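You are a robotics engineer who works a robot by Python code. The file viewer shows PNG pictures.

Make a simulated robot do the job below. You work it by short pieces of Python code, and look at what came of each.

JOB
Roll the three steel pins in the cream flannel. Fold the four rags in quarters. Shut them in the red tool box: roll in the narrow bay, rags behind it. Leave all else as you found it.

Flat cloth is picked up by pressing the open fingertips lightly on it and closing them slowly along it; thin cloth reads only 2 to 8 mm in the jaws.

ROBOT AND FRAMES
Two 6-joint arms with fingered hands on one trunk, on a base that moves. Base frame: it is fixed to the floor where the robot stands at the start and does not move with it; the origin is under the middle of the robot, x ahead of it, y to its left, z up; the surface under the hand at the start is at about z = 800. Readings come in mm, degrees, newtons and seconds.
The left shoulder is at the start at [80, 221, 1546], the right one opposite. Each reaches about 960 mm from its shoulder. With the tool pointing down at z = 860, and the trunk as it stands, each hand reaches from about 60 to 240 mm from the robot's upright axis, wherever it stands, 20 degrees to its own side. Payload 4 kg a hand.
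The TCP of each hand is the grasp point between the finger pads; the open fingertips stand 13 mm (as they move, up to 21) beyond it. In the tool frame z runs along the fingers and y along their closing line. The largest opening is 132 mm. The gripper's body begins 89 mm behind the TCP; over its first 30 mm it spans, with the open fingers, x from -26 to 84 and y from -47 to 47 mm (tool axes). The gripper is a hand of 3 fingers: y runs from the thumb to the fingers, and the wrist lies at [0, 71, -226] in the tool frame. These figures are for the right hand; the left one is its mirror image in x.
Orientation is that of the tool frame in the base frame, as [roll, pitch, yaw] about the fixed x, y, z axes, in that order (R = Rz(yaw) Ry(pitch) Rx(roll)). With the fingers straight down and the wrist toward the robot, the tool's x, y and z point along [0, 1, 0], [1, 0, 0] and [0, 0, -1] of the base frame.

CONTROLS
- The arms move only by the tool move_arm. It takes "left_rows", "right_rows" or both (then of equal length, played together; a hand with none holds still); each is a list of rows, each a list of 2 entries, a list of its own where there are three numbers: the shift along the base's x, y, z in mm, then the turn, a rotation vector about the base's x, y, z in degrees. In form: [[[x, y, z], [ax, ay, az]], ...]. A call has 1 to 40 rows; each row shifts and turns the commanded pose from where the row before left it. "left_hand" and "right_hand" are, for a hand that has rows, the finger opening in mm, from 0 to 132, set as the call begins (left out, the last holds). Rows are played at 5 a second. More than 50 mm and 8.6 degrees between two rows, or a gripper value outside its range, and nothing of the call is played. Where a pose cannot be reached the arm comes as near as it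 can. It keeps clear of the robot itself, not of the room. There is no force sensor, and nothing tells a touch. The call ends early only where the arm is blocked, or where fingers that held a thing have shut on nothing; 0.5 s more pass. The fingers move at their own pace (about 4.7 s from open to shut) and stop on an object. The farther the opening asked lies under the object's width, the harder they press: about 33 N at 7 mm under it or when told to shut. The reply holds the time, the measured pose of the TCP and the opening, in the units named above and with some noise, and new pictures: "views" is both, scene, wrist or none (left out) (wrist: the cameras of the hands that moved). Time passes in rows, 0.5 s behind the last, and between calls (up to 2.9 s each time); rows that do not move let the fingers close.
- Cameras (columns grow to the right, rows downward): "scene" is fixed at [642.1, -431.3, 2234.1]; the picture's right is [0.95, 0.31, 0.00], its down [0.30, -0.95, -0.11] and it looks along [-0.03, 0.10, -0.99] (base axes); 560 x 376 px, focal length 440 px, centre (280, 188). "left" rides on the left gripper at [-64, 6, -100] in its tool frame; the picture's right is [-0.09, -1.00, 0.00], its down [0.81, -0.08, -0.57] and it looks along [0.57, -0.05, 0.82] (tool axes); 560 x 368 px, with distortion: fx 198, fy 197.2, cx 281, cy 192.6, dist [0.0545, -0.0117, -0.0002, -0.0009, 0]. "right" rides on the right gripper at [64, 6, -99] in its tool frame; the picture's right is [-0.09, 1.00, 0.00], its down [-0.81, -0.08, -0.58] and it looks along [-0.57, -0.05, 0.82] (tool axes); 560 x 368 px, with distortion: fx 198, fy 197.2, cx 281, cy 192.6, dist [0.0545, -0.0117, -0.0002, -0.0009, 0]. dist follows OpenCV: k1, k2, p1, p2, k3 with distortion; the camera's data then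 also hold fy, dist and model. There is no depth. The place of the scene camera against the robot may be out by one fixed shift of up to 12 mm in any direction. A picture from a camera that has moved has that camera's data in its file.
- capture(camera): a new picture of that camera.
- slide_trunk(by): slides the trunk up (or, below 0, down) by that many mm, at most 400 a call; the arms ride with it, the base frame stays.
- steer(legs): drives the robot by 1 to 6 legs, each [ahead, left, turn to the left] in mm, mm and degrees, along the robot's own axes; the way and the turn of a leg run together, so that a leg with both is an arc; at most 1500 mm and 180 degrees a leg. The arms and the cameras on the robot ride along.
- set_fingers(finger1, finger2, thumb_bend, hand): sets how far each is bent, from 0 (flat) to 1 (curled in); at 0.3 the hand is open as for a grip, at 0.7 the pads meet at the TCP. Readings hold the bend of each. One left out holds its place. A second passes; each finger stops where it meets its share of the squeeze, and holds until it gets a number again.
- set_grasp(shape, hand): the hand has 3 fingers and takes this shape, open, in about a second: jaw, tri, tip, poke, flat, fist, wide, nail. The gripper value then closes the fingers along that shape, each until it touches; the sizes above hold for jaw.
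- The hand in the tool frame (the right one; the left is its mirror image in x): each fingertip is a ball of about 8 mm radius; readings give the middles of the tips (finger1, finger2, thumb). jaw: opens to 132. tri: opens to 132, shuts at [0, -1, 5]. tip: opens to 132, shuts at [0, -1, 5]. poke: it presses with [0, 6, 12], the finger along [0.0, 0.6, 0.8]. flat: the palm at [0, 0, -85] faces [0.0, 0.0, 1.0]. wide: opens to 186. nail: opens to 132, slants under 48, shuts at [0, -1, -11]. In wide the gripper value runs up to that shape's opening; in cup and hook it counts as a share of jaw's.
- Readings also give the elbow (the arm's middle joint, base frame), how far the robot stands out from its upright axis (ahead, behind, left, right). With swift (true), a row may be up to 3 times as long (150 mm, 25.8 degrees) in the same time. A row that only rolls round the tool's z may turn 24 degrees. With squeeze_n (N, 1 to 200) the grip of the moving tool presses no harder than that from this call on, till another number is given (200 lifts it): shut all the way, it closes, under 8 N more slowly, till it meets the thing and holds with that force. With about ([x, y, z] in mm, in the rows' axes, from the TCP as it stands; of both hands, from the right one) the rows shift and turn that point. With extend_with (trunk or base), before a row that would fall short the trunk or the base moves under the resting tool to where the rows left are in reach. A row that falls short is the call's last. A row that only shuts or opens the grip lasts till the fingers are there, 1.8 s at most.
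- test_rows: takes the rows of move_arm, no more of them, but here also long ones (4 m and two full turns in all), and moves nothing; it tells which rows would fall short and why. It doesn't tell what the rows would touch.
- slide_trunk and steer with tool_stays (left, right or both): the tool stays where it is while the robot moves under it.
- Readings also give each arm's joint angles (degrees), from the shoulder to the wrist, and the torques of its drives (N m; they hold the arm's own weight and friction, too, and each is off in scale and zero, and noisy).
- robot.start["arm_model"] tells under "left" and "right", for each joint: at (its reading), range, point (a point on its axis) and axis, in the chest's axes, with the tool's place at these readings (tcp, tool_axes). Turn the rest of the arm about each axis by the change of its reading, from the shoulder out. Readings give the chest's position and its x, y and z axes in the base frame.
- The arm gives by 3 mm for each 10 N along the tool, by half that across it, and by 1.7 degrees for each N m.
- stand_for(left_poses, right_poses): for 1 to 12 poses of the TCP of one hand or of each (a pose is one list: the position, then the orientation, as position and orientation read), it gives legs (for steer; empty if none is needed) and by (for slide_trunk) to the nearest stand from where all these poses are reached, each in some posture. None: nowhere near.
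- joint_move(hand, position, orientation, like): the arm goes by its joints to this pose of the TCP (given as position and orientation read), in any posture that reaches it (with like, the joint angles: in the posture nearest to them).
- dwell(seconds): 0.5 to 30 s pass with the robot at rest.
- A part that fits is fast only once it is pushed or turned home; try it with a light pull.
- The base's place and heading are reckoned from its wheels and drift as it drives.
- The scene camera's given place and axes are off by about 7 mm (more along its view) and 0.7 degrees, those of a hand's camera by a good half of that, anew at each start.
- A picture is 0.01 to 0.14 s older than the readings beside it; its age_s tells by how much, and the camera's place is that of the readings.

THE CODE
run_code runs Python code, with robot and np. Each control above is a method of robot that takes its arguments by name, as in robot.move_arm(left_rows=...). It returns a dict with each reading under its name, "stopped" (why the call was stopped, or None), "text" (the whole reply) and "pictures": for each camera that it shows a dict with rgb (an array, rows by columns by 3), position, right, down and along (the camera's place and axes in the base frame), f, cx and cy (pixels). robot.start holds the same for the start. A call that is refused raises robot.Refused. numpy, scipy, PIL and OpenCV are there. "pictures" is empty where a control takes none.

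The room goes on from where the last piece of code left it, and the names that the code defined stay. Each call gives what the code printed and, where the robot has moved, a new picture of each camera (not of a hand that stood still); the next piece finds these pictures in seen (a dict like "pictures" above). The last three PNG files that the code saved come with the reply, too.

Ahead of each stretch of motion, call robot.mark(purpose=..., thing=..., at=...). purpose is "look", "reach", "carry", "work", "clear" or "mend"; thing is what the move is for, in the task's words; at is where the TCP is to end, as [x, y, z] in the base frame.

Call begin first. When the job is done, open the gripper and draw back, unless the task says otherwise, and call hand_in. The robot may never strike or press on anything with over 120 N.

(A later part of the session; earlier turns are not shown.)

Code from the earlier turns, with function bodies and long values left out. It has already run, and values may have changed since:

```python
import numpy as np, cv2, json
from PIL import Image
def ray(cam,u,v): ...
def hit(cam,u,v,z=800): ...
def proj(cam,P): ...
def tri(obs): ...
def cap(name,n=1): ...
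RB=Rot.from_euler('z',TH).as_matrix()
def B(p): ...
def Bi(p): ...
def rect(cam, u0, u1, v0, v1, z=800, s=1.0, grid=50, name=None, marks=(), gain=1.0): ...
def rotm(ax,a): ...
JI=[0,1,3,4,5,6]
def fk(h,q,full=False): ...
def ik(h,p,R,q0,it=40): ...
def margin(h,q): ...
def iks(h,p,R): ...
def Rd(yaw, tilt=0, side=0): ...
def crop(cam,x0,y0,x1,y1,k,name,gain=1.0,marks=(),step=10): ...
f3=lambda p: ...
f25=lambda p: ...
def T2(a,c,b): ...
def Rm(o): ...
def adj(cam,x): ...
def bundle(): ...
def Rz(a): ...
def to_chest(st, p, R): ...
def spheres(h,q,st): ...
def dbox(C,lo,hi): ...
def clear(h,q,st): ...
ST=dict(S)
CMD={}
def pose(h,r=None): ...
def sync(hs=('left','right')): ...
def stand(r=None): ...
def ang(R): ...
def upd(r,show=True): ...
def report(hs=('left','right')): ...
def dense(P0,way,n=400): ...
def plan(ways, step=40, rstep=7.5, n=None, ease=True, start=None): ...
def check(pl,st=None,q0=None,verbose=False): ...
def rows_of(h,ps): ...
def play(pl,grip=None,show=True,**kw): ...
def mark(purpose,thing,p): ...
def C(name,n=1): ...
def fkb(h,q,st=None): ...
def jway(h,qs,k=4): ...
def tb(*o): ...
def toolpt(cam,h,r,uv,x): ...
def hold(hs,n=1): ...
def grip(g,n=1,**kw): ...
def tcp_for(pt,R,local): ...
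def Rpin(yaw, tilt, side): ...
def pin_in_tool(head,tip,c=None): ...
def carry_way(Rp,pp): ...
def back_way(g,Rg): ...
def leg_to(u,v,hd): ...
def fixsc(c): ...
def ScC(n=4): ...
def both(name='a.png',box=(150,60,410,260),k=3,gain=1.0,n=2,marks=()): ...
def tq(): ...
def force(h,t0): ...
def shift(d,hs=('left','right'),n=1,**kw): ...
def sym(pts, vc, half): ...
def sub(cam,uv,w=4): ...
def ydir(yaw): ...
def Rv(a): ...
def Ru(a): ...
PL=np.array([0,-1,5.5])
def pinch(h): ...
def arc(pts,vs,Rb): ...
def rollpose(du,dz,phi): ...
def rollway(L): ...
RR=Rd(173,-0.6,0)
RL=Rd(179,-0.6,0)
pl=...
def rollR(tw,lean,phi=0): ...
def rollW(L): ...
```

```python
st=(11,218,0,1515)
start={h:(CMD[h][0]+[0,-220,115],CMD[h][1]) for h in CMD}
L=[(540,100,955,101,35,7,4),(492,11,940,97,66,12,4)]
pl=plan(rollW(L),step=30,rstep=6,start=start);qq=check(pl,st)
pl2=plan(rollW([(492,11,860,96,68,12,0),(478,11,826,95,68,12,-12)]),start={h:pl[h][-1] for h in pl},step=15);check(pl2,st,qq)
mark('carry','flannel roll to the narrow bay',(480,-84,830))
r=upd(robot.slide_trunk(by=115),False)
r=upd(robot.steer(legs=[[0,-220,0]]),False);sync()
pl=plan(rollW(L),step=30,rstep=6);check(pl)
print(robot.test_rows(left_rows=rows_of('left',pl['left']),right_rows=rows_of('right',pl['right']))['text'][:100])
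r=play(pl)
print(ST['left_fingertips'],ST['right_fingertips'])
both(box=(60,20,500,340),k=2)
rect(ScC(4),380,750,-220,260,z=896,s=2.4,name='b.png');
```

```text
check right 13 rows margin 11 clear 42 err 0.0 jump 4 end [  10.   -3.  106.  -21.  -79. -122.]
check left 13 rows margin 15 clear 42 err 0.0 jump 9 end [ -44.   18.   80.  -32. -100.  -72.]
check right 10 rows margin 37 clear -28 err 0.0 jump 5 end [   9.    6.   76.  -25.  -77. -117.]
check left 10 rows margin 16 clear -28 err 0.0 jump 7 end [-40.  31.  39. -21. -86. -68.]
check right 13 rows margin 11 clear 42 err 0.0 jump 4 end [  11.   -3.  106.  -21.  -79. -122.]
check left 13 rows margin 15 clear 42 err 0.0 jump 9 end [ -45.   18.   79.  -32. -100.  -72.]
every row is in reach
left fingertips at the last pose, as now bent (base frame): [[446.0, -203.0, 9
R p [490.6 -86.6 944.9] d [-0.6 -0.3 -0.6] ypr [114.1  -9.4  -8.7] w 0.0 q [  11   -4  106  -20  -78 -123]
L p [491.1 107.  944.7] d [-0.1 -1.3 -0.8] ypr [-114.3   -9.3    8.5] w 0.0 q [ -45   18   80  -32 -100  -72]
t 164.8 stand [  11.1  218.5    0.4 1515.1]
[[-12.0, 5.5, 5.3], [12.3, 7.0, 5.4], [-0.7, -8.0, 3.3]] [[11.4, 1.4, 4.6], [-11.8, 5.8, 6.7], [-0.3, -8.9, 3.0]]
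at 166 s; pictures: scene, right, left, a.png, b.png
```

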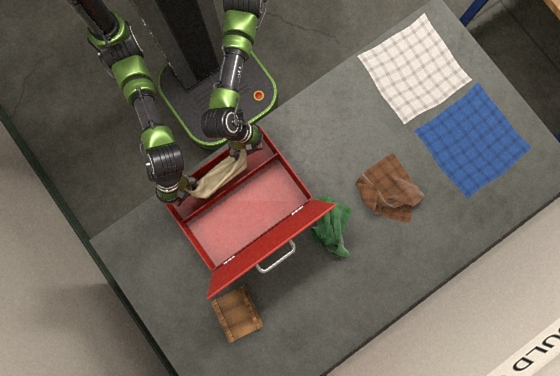

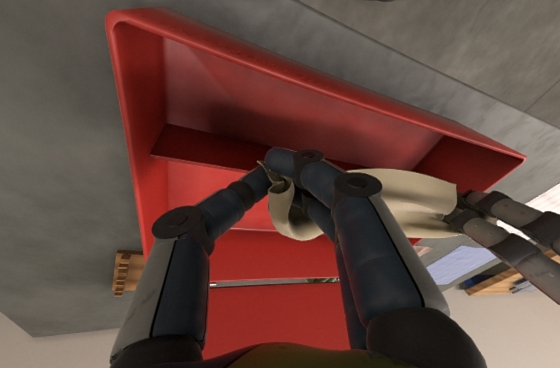

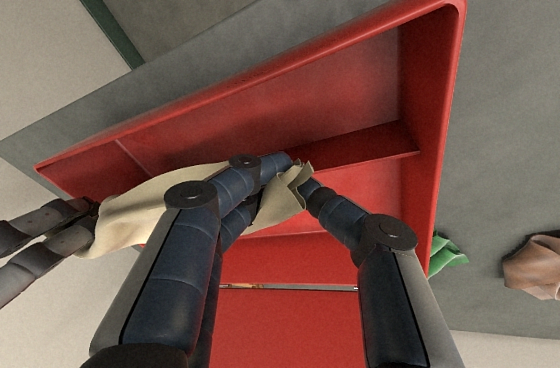

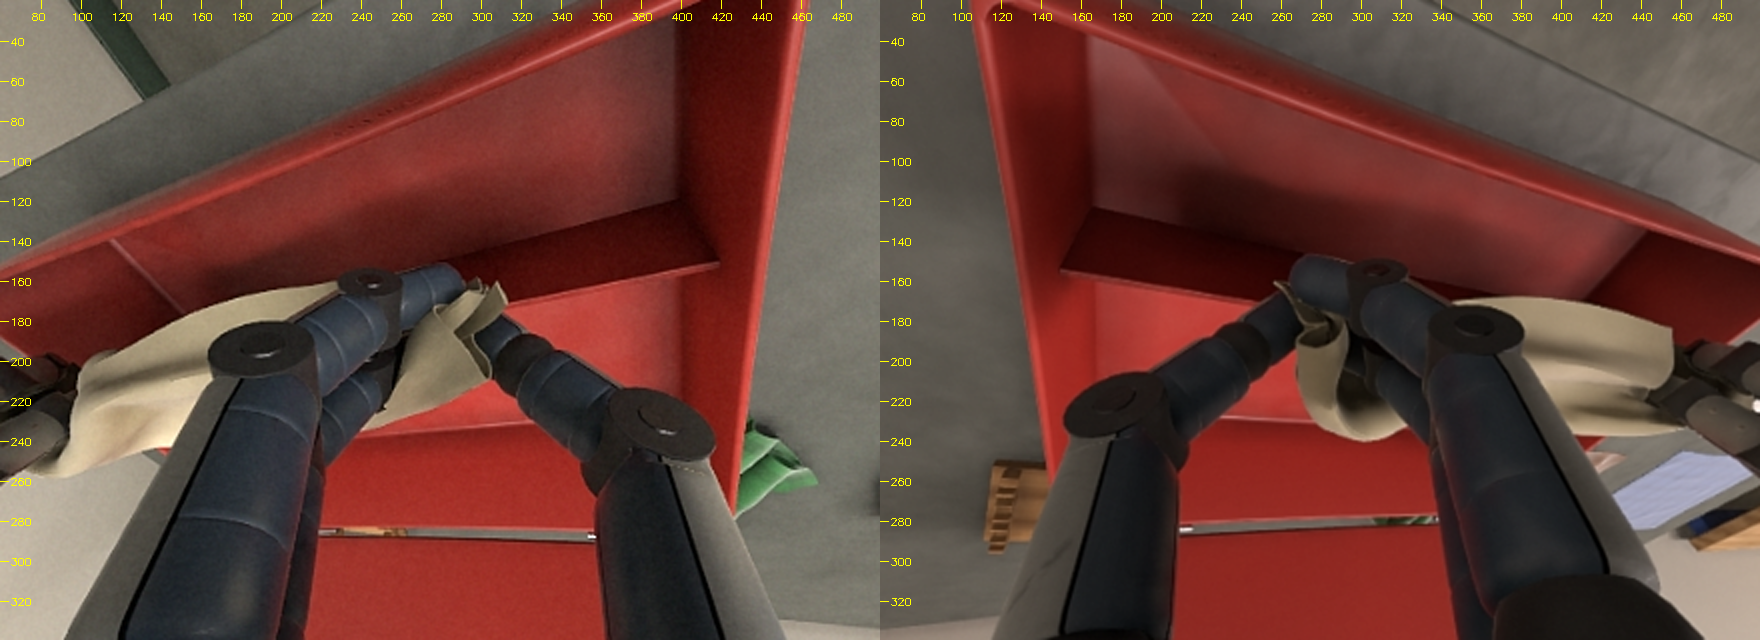

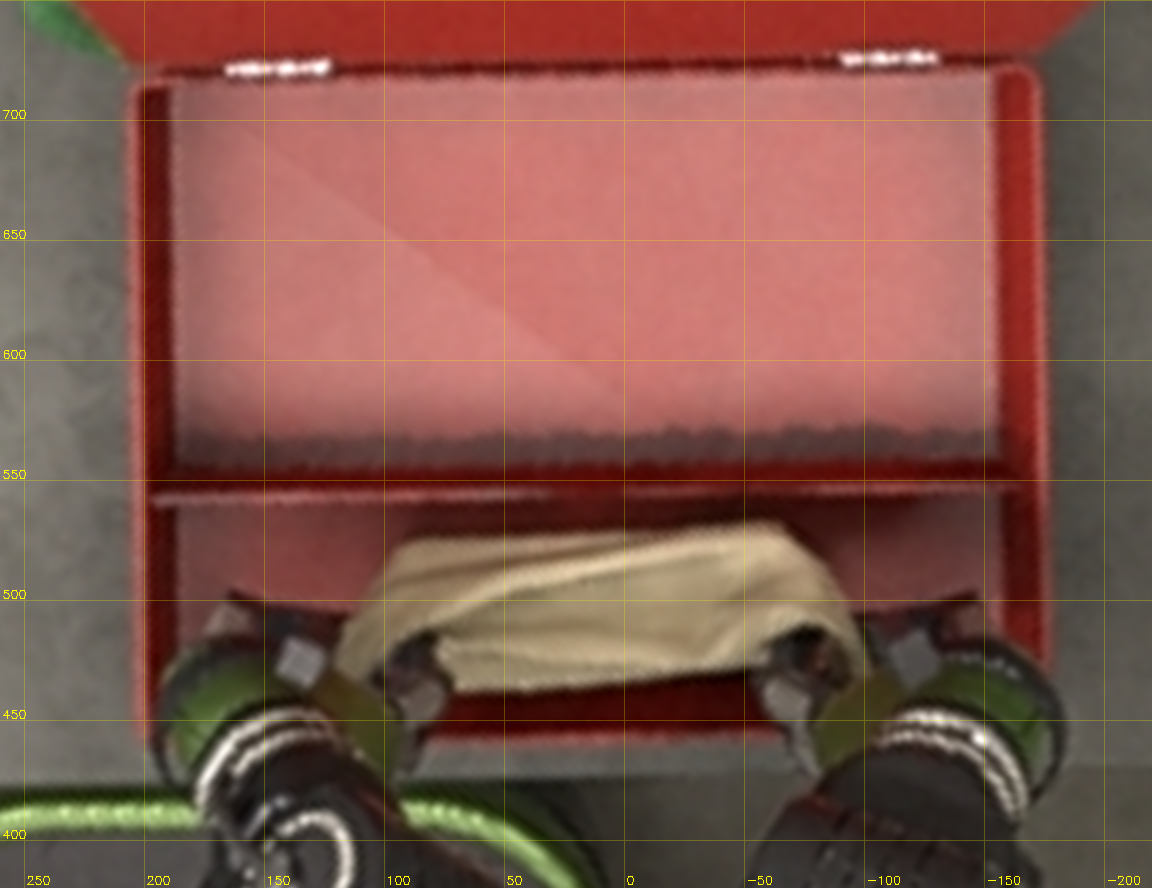

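```python
cL=C('left',3);cR=C('right',3);sc=ScC(6)
print('div top right',Bi(hit(cR,150,154.5,870)),'div bottom right',Bi(hit(cR,166,122,803.5)))
print('div top left',Bi(hit(cL,419,151,870)),'div bottom left',Bi(hit(cL,398.5,119,803.5)))
print('rim FR',Bi(hit(cR,109,12,896)),tb((cR,109,12),(cL,35,167)),'rim FL',tb((cR,526,157),(cL,461,2)))
print('front wall inner top',Bi(hit(cR,300,78,896)),Bi(hit(cL,250,74,896)))
for z in (905,915,925,935):
    print(z,'tail edge',Bi(hit(cR,385,168,z)),Bi(hit(cR,455,183,z)),Bi(hit(cL,180,169,z)),Bi(hit(cL,130,190,z)),'scene',Bi(hit(sc,*proj(sc,B((464,30,896)))[0],z)))
crop(cR,320,130,520,270,5,'a.png',1.3);crop(cL,50,130,250,270,5,'b.png',1.3);
```

```text
div top right [ 538.9 -172.5  870. ] div bottom right [ 539.2 -173.9  803.5]
div top left [536.8 197.1 870. ] div bottom left [537.1 196.8 803.5]
rim FR [ 444.6 -177.   896. ] (array([ 445.3, -176.7,  896.8]), [0.8, 0.8]) rim FL (array([441. , 199.9, 894.5]), [3.4, 3.4])
front wall inner top [440.2 -78.6 896. ] [437.5  94.6 896. ]
905 tail edge [482.7  26.5 905. ] [481.3 125.  905. ] [483.7   2.1 905. ] [493.7 -75.  905. ] scene [466.1  30.1 905. ]
915 tail edge [478.   14.9 915. ] [476.7 106.  915. ] [479.   13.3 915. ] [488.2 -57.8 915. ] scene [468.4  30.3 915. ]
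925 tail edge [473.3   3.4 925. ] [472.2  87.  925. ] [474.4  24.5 925. ] [482.8 -40.5 925. ] scene [470.6  30.4 925. ]
935 tail edge [468.6  -8.2 935. ] [467.6  68.  935. ] [469.7  35.7 935. ] [477.3 -23.3 935. ] scene [472.9  30.6 935. ]
at 170 s; pictures: a.png, b.png
```

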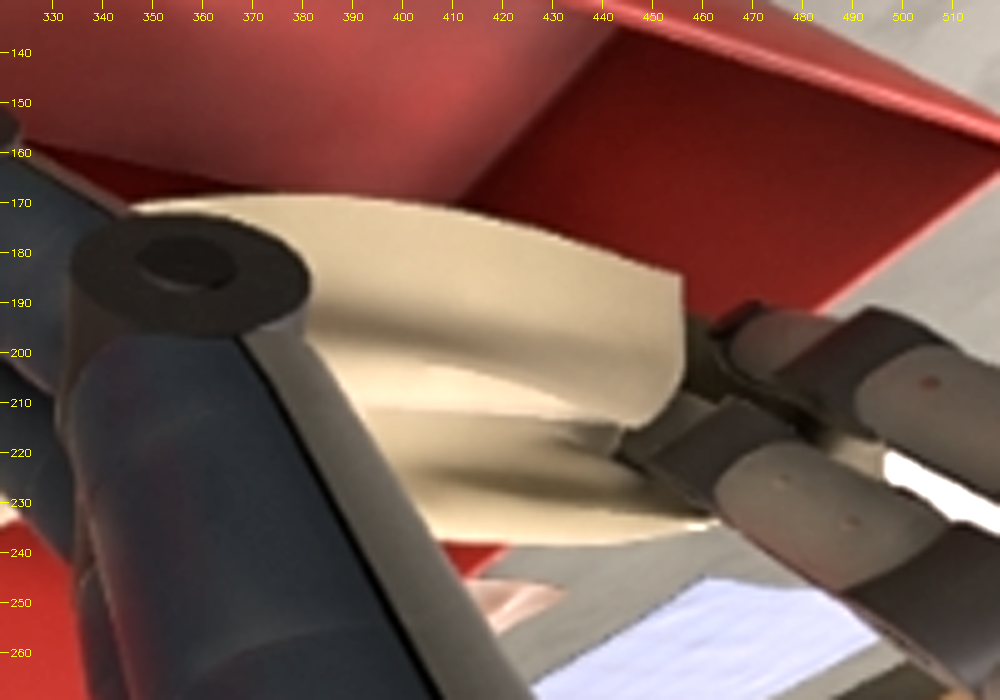

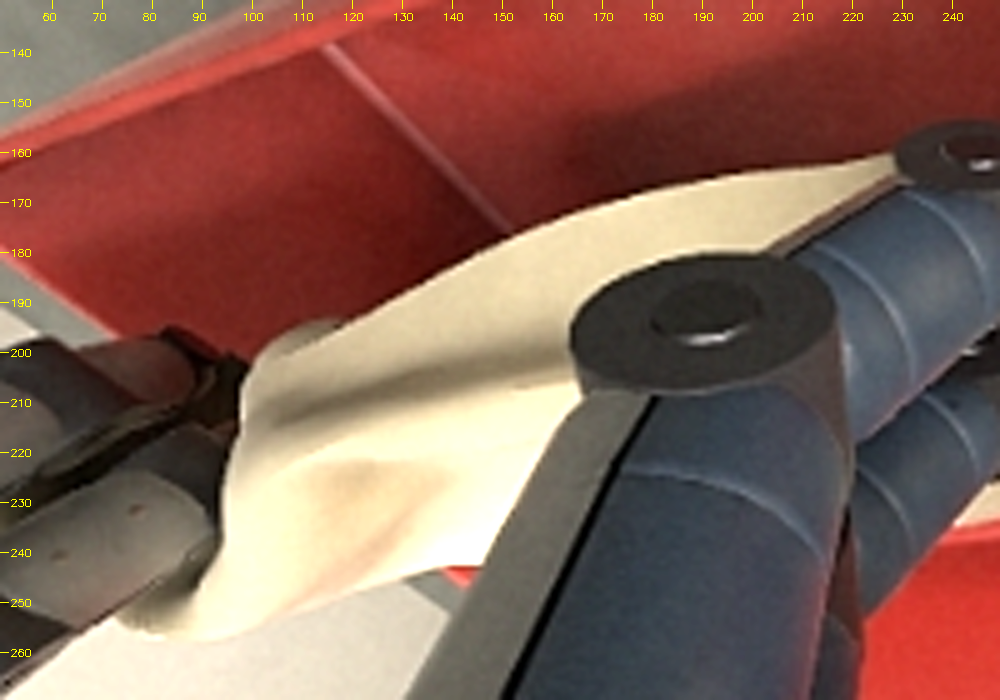

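```python
def rollW2(L,skew=2.5):
    W=rollW(L)
    return {h:[(p+[skew if h=='left' else -skew,0,0],R) for p,R in W[h]] for h in W}
mark('carry','flannel roll into the narrow bay',(480,-84,826))
t0=tq()
pl=plan(rollW2([(507,11,900,96,66,12,8),(507,11,872,95,66,12,12)]),step=10,rstep=4);check(pl)
r=play(pl)
for h in CMD: print(h,force(h,t0),ST[h+'_fingertips'])
both(box=(60,80,500,320),k=2,gain=1.3)
rect(ScC(4),420,620,-180,200,z=870,s=3,name='b.png');
```

```text
check right 9 rows margin 37 clear -26 err 0.0 jump 3 end [  11.   -6.   96.  -22.  -59. -114.]
check left 9 rows margin 16 clear -26 err 0.0 jump 2 end [-46.  18.  67. -37. -85. -61.]
R p [502.1 -85.  877.4] d [-0.8 -0.8  0. ] ypr [114.7  -6.1 -15.5] w 0.0 q [  11   -6   97  -22  -60 -115]
L p [507.7 105.5 877.1] d [-0.2 -0.7 -0.3] ypr [-114.3   -6.1   15.6] w 0.0 q [-46  18  68 -37 -86 -61]
t 172.6 stand [  11.1  218.5    0.4 1515.1]
left [ 2.   0.  -1.8] [[-12.0, 5.5, 5.3], [12.3, 5.9, 6.7], [-0.7, -8.0, 3.3]]
right [ 4.2 -4.2 -4.5] [[11.4, 1.4, 4.6], [-11.9, 4.9, 6.2], [0.4, -9.1, 3.2]]
at 173 s; pictures: scene, right, left, a.png, b.png
```

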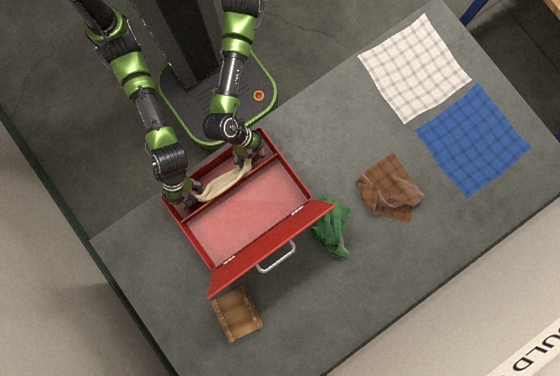

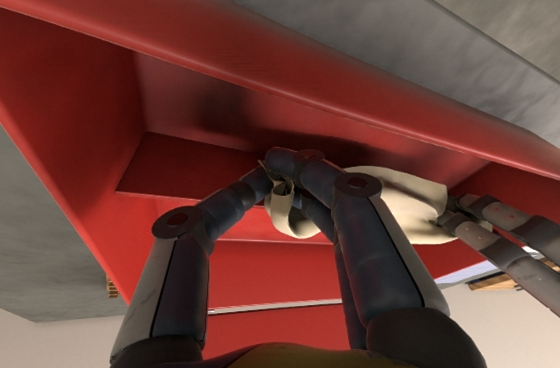

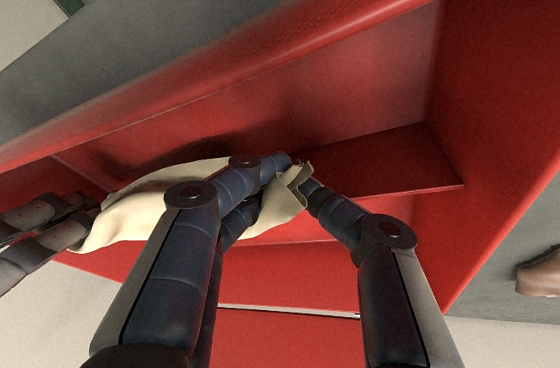

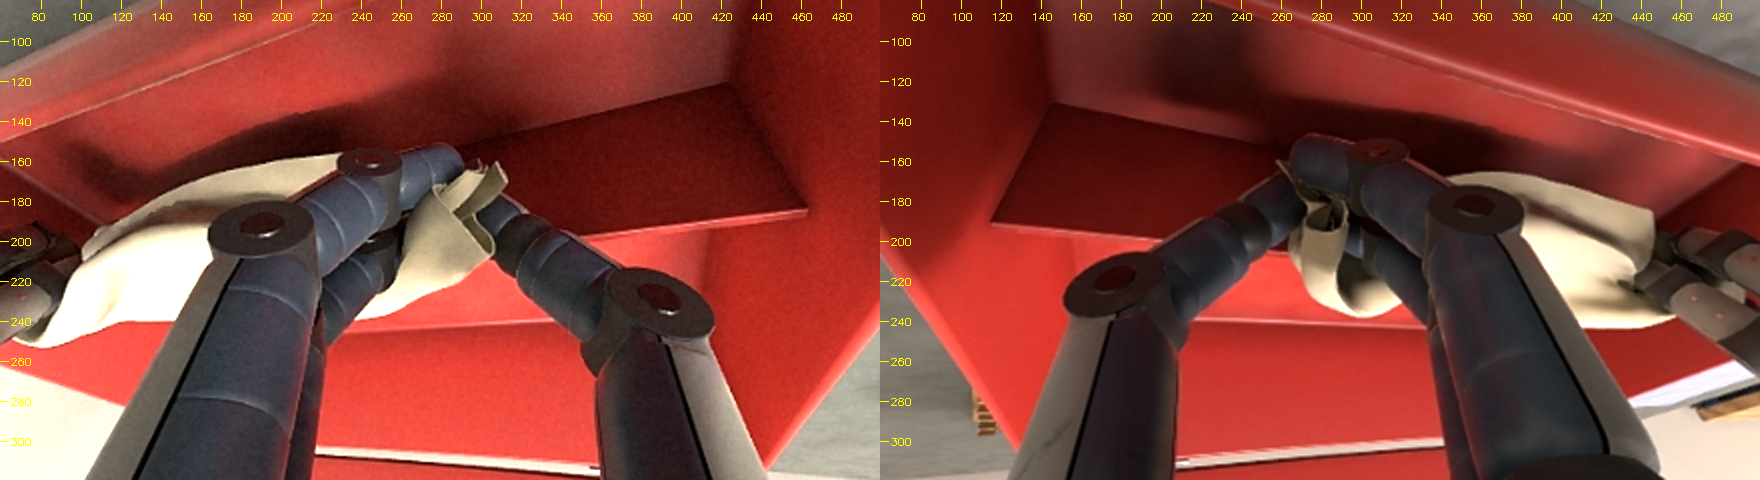

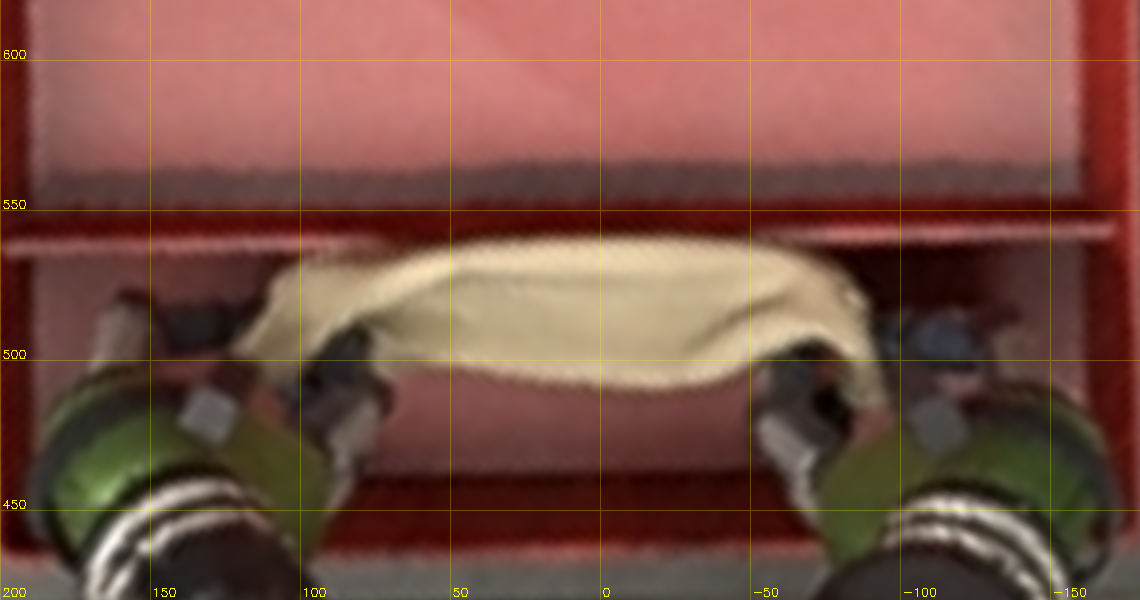

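```python
pl=plan(rollW2([(511,11,842,95,66,12,14)]),step=7,rstep=4);check(pl)
r=play(pl)
for h in CMD: print(h,force(h,t0),ST[h+'_fingertips'])
cL=C('left',3);cR=C('right',3)
crop(cR,300,120,520,270,5,'a.png',1.5);crop(cL,50,120,270,270,5,'c.png',1.5);
rect(ScC(4),420,620,-180,200,z=840,s=3,name='b.png');
```

```text
check right 6 rows margin 51 clear -26 err 0.0 jump 2 end [  11.   -6.   90.  -24.  -52. -111.]
check left 6 rows margin 30 clear -26 err 0.0 jump 2 end [-46.  19.  60. -39. -80. -55.]
R p [505.3 -84.6 847.8] d [-1.4 -0.4  0.5] ypr [115.   -5.3 -17.3] w 0.0 q [  12   -6   91  -23  -53 -112]
L p [510.1 105.4 847.2] d [-1.7 -0.8 -0.1] ypr [-114.5   -5.3   17.3] w 0.0 q [-46  19  60 -39 -80 -56]
t 174.4 stand [  11.   218.6    0.4 1515.1]
left [-1.7  1.9 -0.1] [[-12.0, 5.5, 5.3], [12.3, 5.9, 6.7], [-0.7, -8.0, 3.3]]
right [ 1.5 -4.8 -3.3] [[11.4, 1.4, 4.6], [-11.9, 4.9, 6.2], [0.4, -9.1, 3.2]]
at 174 s; pictures: scene, right, left, a.png, c.png, b.png
```

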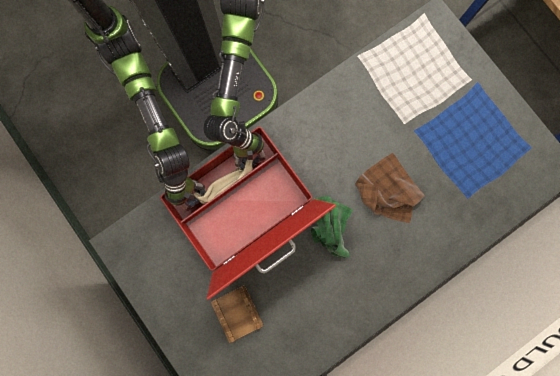

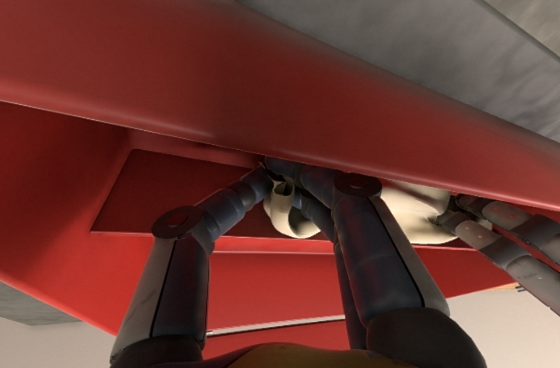

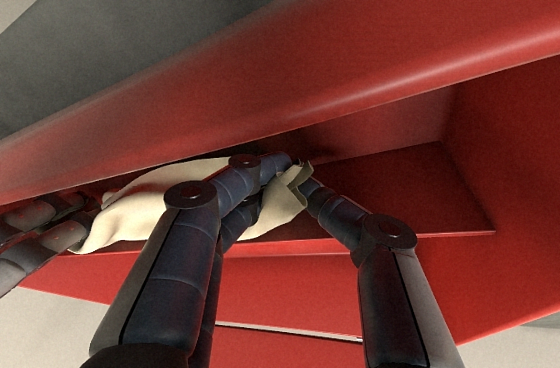

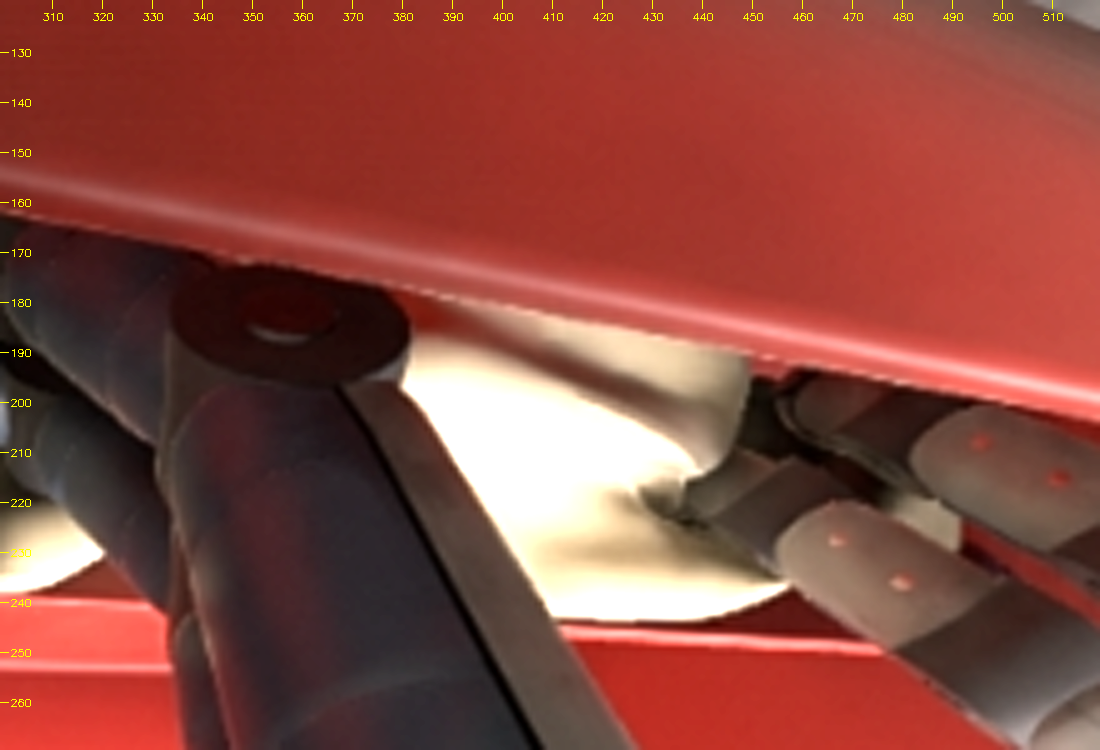

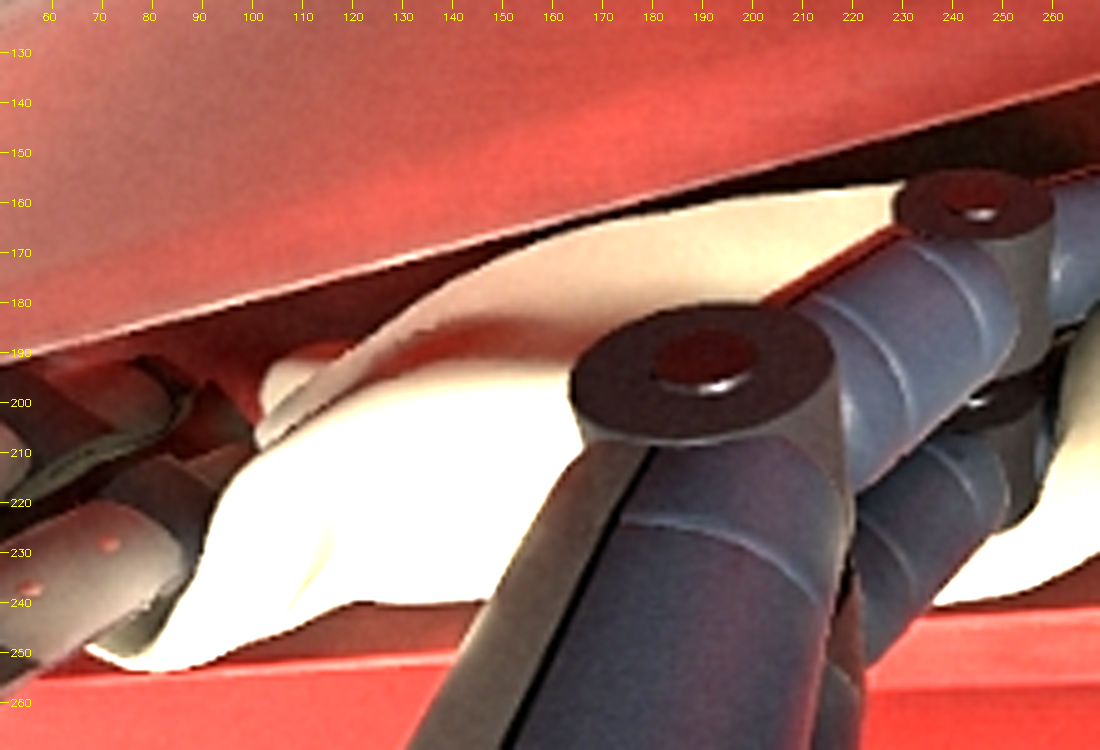

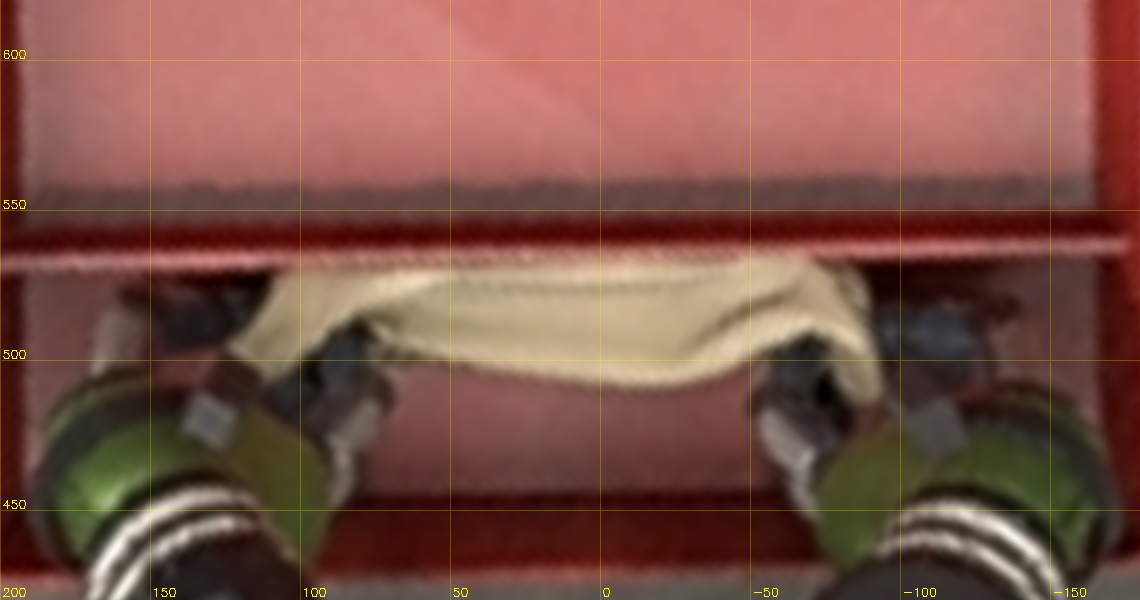

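```python
for z in (810,815,820,825,830):
    print(z,[Bi(hit(cL,*uv,z))[:2].round().tolist() for uv in [(228,156.5),(200,158.5),(170,163),(150,169.5),(130,183)]], 'back bulge',Bi(hit(cL,150,192.5,z+15))[:2])
print('divider',Bi(hit(cR,90.5,231,870)),Bi(hit(cL,495.5,231,870)),Bi(hit(cL,441,141,803.5)))
print(cL['position']@RB,cR['position']@RB)
```

```text
810 [[507.0, 55.0], [503.0, 31.0], [500.0, 1.0], [502.0, -24.0], [512.0, -62.0]] back bulge [515.3 -28.7]
815 [[503.0, 59.0], [499.0, 36.0], [497.0, 8.0], [499.0, -16.0], [508.0, -53.0]] back bulge [510.8 -19.9]
820 [[500.0, 63.0], [496.0, 41.0], [494.0, 14.0], [495.0, -9.0], [504.0, -44.0]] back bulge [506.4 -11. ]
825 [[496.0, 67.0], [493.0, 46.0], [491.0, 20.0], [492.0, -2.0], [500.0, -35.0]] back bulge [501.9  -2.2]
830 [[493.0, 71.0], [489.0, 51.0], [487.0, 27.0], [489.0, 6.0], [497.0, -26.0]] back bulge [497.5   6.7]
divider [ 537.2 -171.3  870. ] [535.9 197.4 870. ] [539.  199.  803.5]
[428.2 144.6 922.8] [ 420.8 -123.8  927.6]
at 174 s; pictures: none, as the robot has not moved
```

```python
W=rollW2([(511,11,831,95,66,12,12),(507,11,824.5,95,66,12,7),(495,11,821,95,67,12,0)],skew=1.5)
W2=rollW2([(484,11,820,95,68,12,-8)],skew=0)
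pl=plan({h:W[h]+W2[h] for h in W},step=5,rstep=2.5);check(pl)
r=play(pl)
for h in CMD: print(h,force(h,t0),ST[h+'_fingertips'])
both(box=(60,100,500,320),k=2,gain=1.4)
rect(ScC(4),420,620,-180,200,z=815,s=3,name='b.png');
```

```text
check right 13 rows margin 43 clear -28 err 0.0 jump 2 end [   9.    5.   77.  -25.  -72. -116.]
check left 13 rows margin 32 clear -28 err 0.0 jump 2 end [-42.  30.  40. -23. -83. -66.]
R p [484.8 -84.7 826.8] d [ 0.4 -0.5  1.2] ypr [111.6 -13.9   2.8] w 0.0 q [   9    4   79  -25  -73 -116]
L p [485.6 104.6 826.8] d [ 1.2 -1.6  1.2] ypr [-111.4  -14.    -2.8] w 0.0 q [-42  30  42 -24 -84 -66]
t 177.4 stand [  11.1  218.5    0.4 1515.2]
left [3.  0.4 2.1] [[-12.0, 5.5, 5.3], [12.3, 5.9, 6.7], [-0.7, -8.0, 3.3]]
right [ 0.7 -1.4  3.3] [[11.4, 1.4, 4.6], [-11.9, 4.9, 6.2], [0.4, -9.1, 3.2]]
at 177 s; pictures: scene, right, left, a.png, b.png
```

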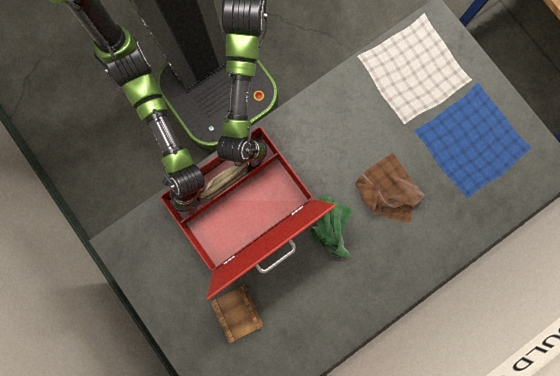

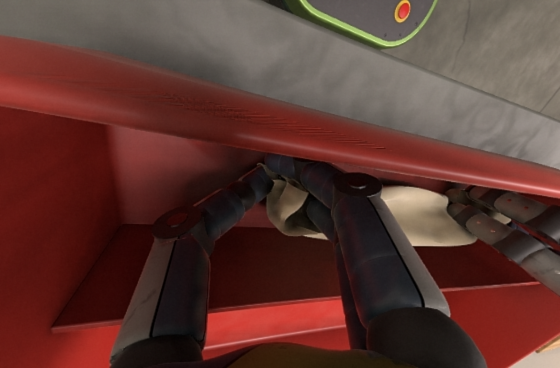

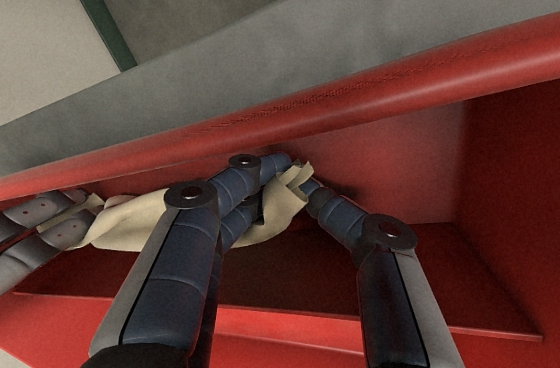

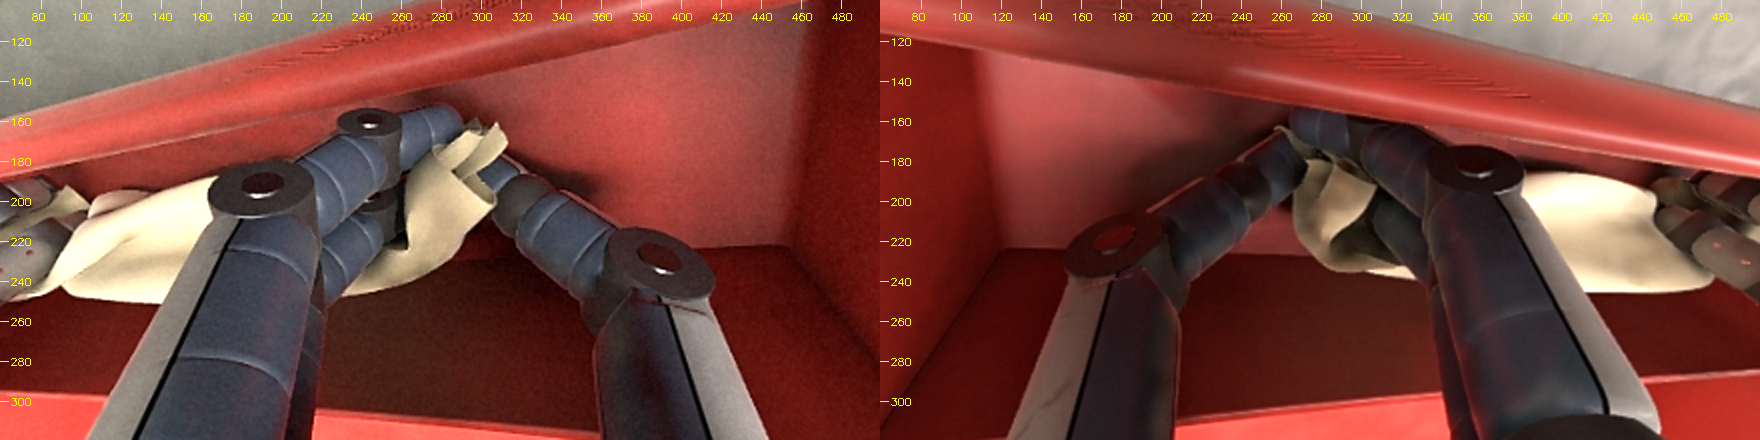

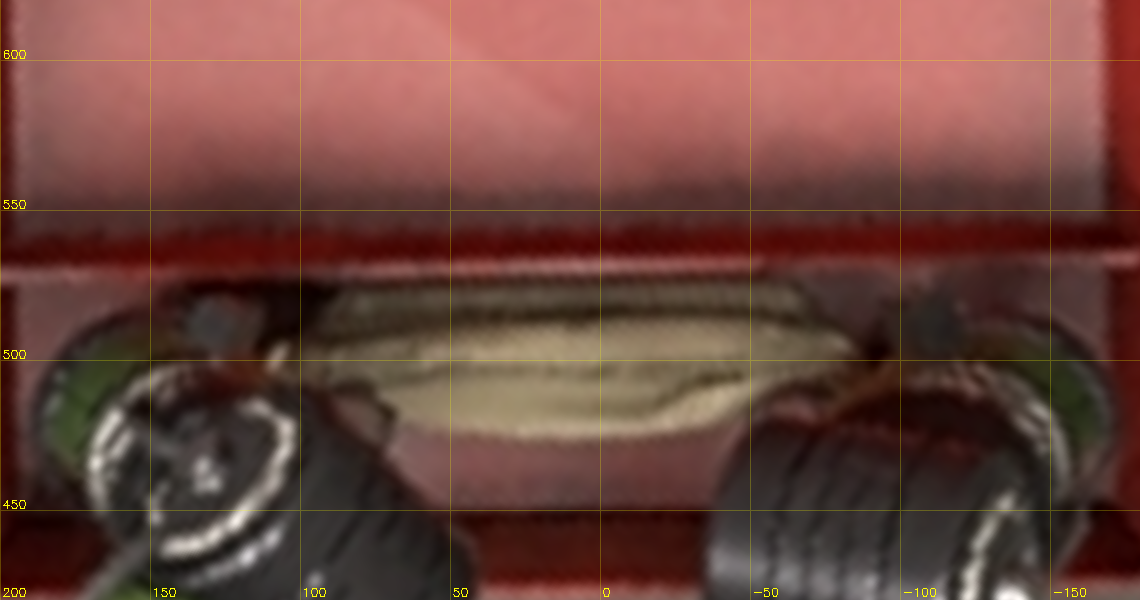

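```python
mark('clear','flannel roll',(495,-90,930))
r=shift({'left':(1,6,-1),'right':(1,-6,-1)},n=4,grip={'left':17,'right':17},show=False)
pl=plan(rollW([(489,11,845,103,68,12,-6),(492,11,885,103,68,12,-3),(492,11,925,103,66,12,0)]),step=16,rstep=4);check(pl)
r=play(pl)
both(box=(20,60,540,320),k=2,gain=1.4)
rect(ScC(4),420,620,-180,200,z=815,s=3,name='b.png');
```

```text
check right 9 rows margin 35 clear -28 err 0.0 jump 3 end [  11.   -1.  101.  -21.  -80. -123.]
check left 9 rows margin 16 clear -28 err 0.0 jump 5 end [-43.  19.  75. -29. -99. -73.]
R p [491.1 -93.  931.2] d [-0.5 -0.7  0.6] ypr [113.5 -11.   -5. ] w 17.8 q [  12   -1  102  -21  -80 -124]
L p [490.8 113.7 930.9] d [-0.8 -0.6  0.3] ypr [-113.4  -10.8    4.6] w 16.1 q [ -43   19   76  -29 -100  -73]
t 181.3 stand [  11.1  218.5    0.4 1515.1]
at 181 s; pictures: scene, right, left, b.png
```

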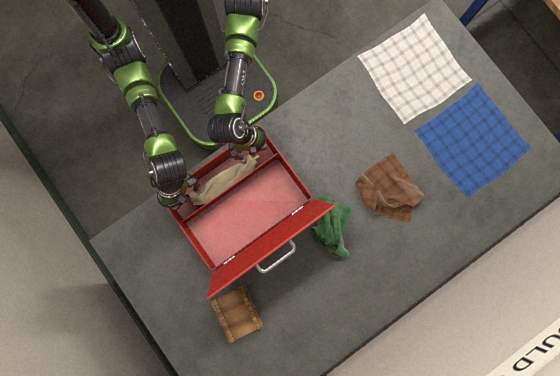

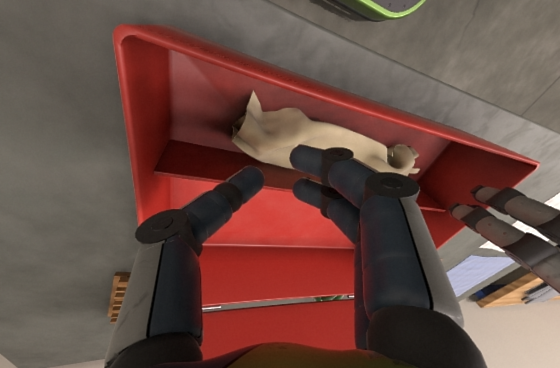

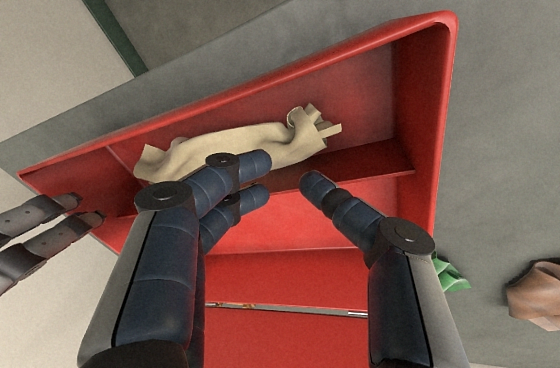

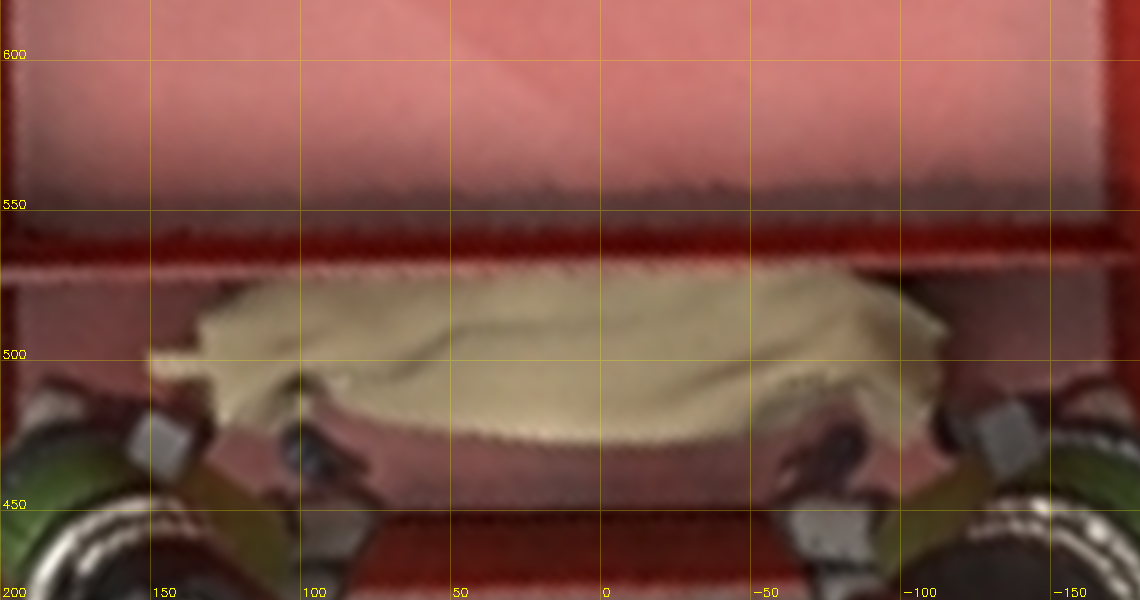

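```python
cL=C('left',6);cR=C('right',6)
crop(cR,215,70,435,200,7,'a.png',1.6);crop(cL,120,85,355,200,7,'c.png',1.6)
im1=rect(cR,440,560,-150,180,z=815,s=4,gain=1.5);im2=rect(cL,440,560,-150,180,z=815,s=4,gain=1.5)
Image.fromarray(np.vstack([im1,im2])).save('b.png')
```

```text
at 181 s; pictures: a.png, c.png, b.png
```

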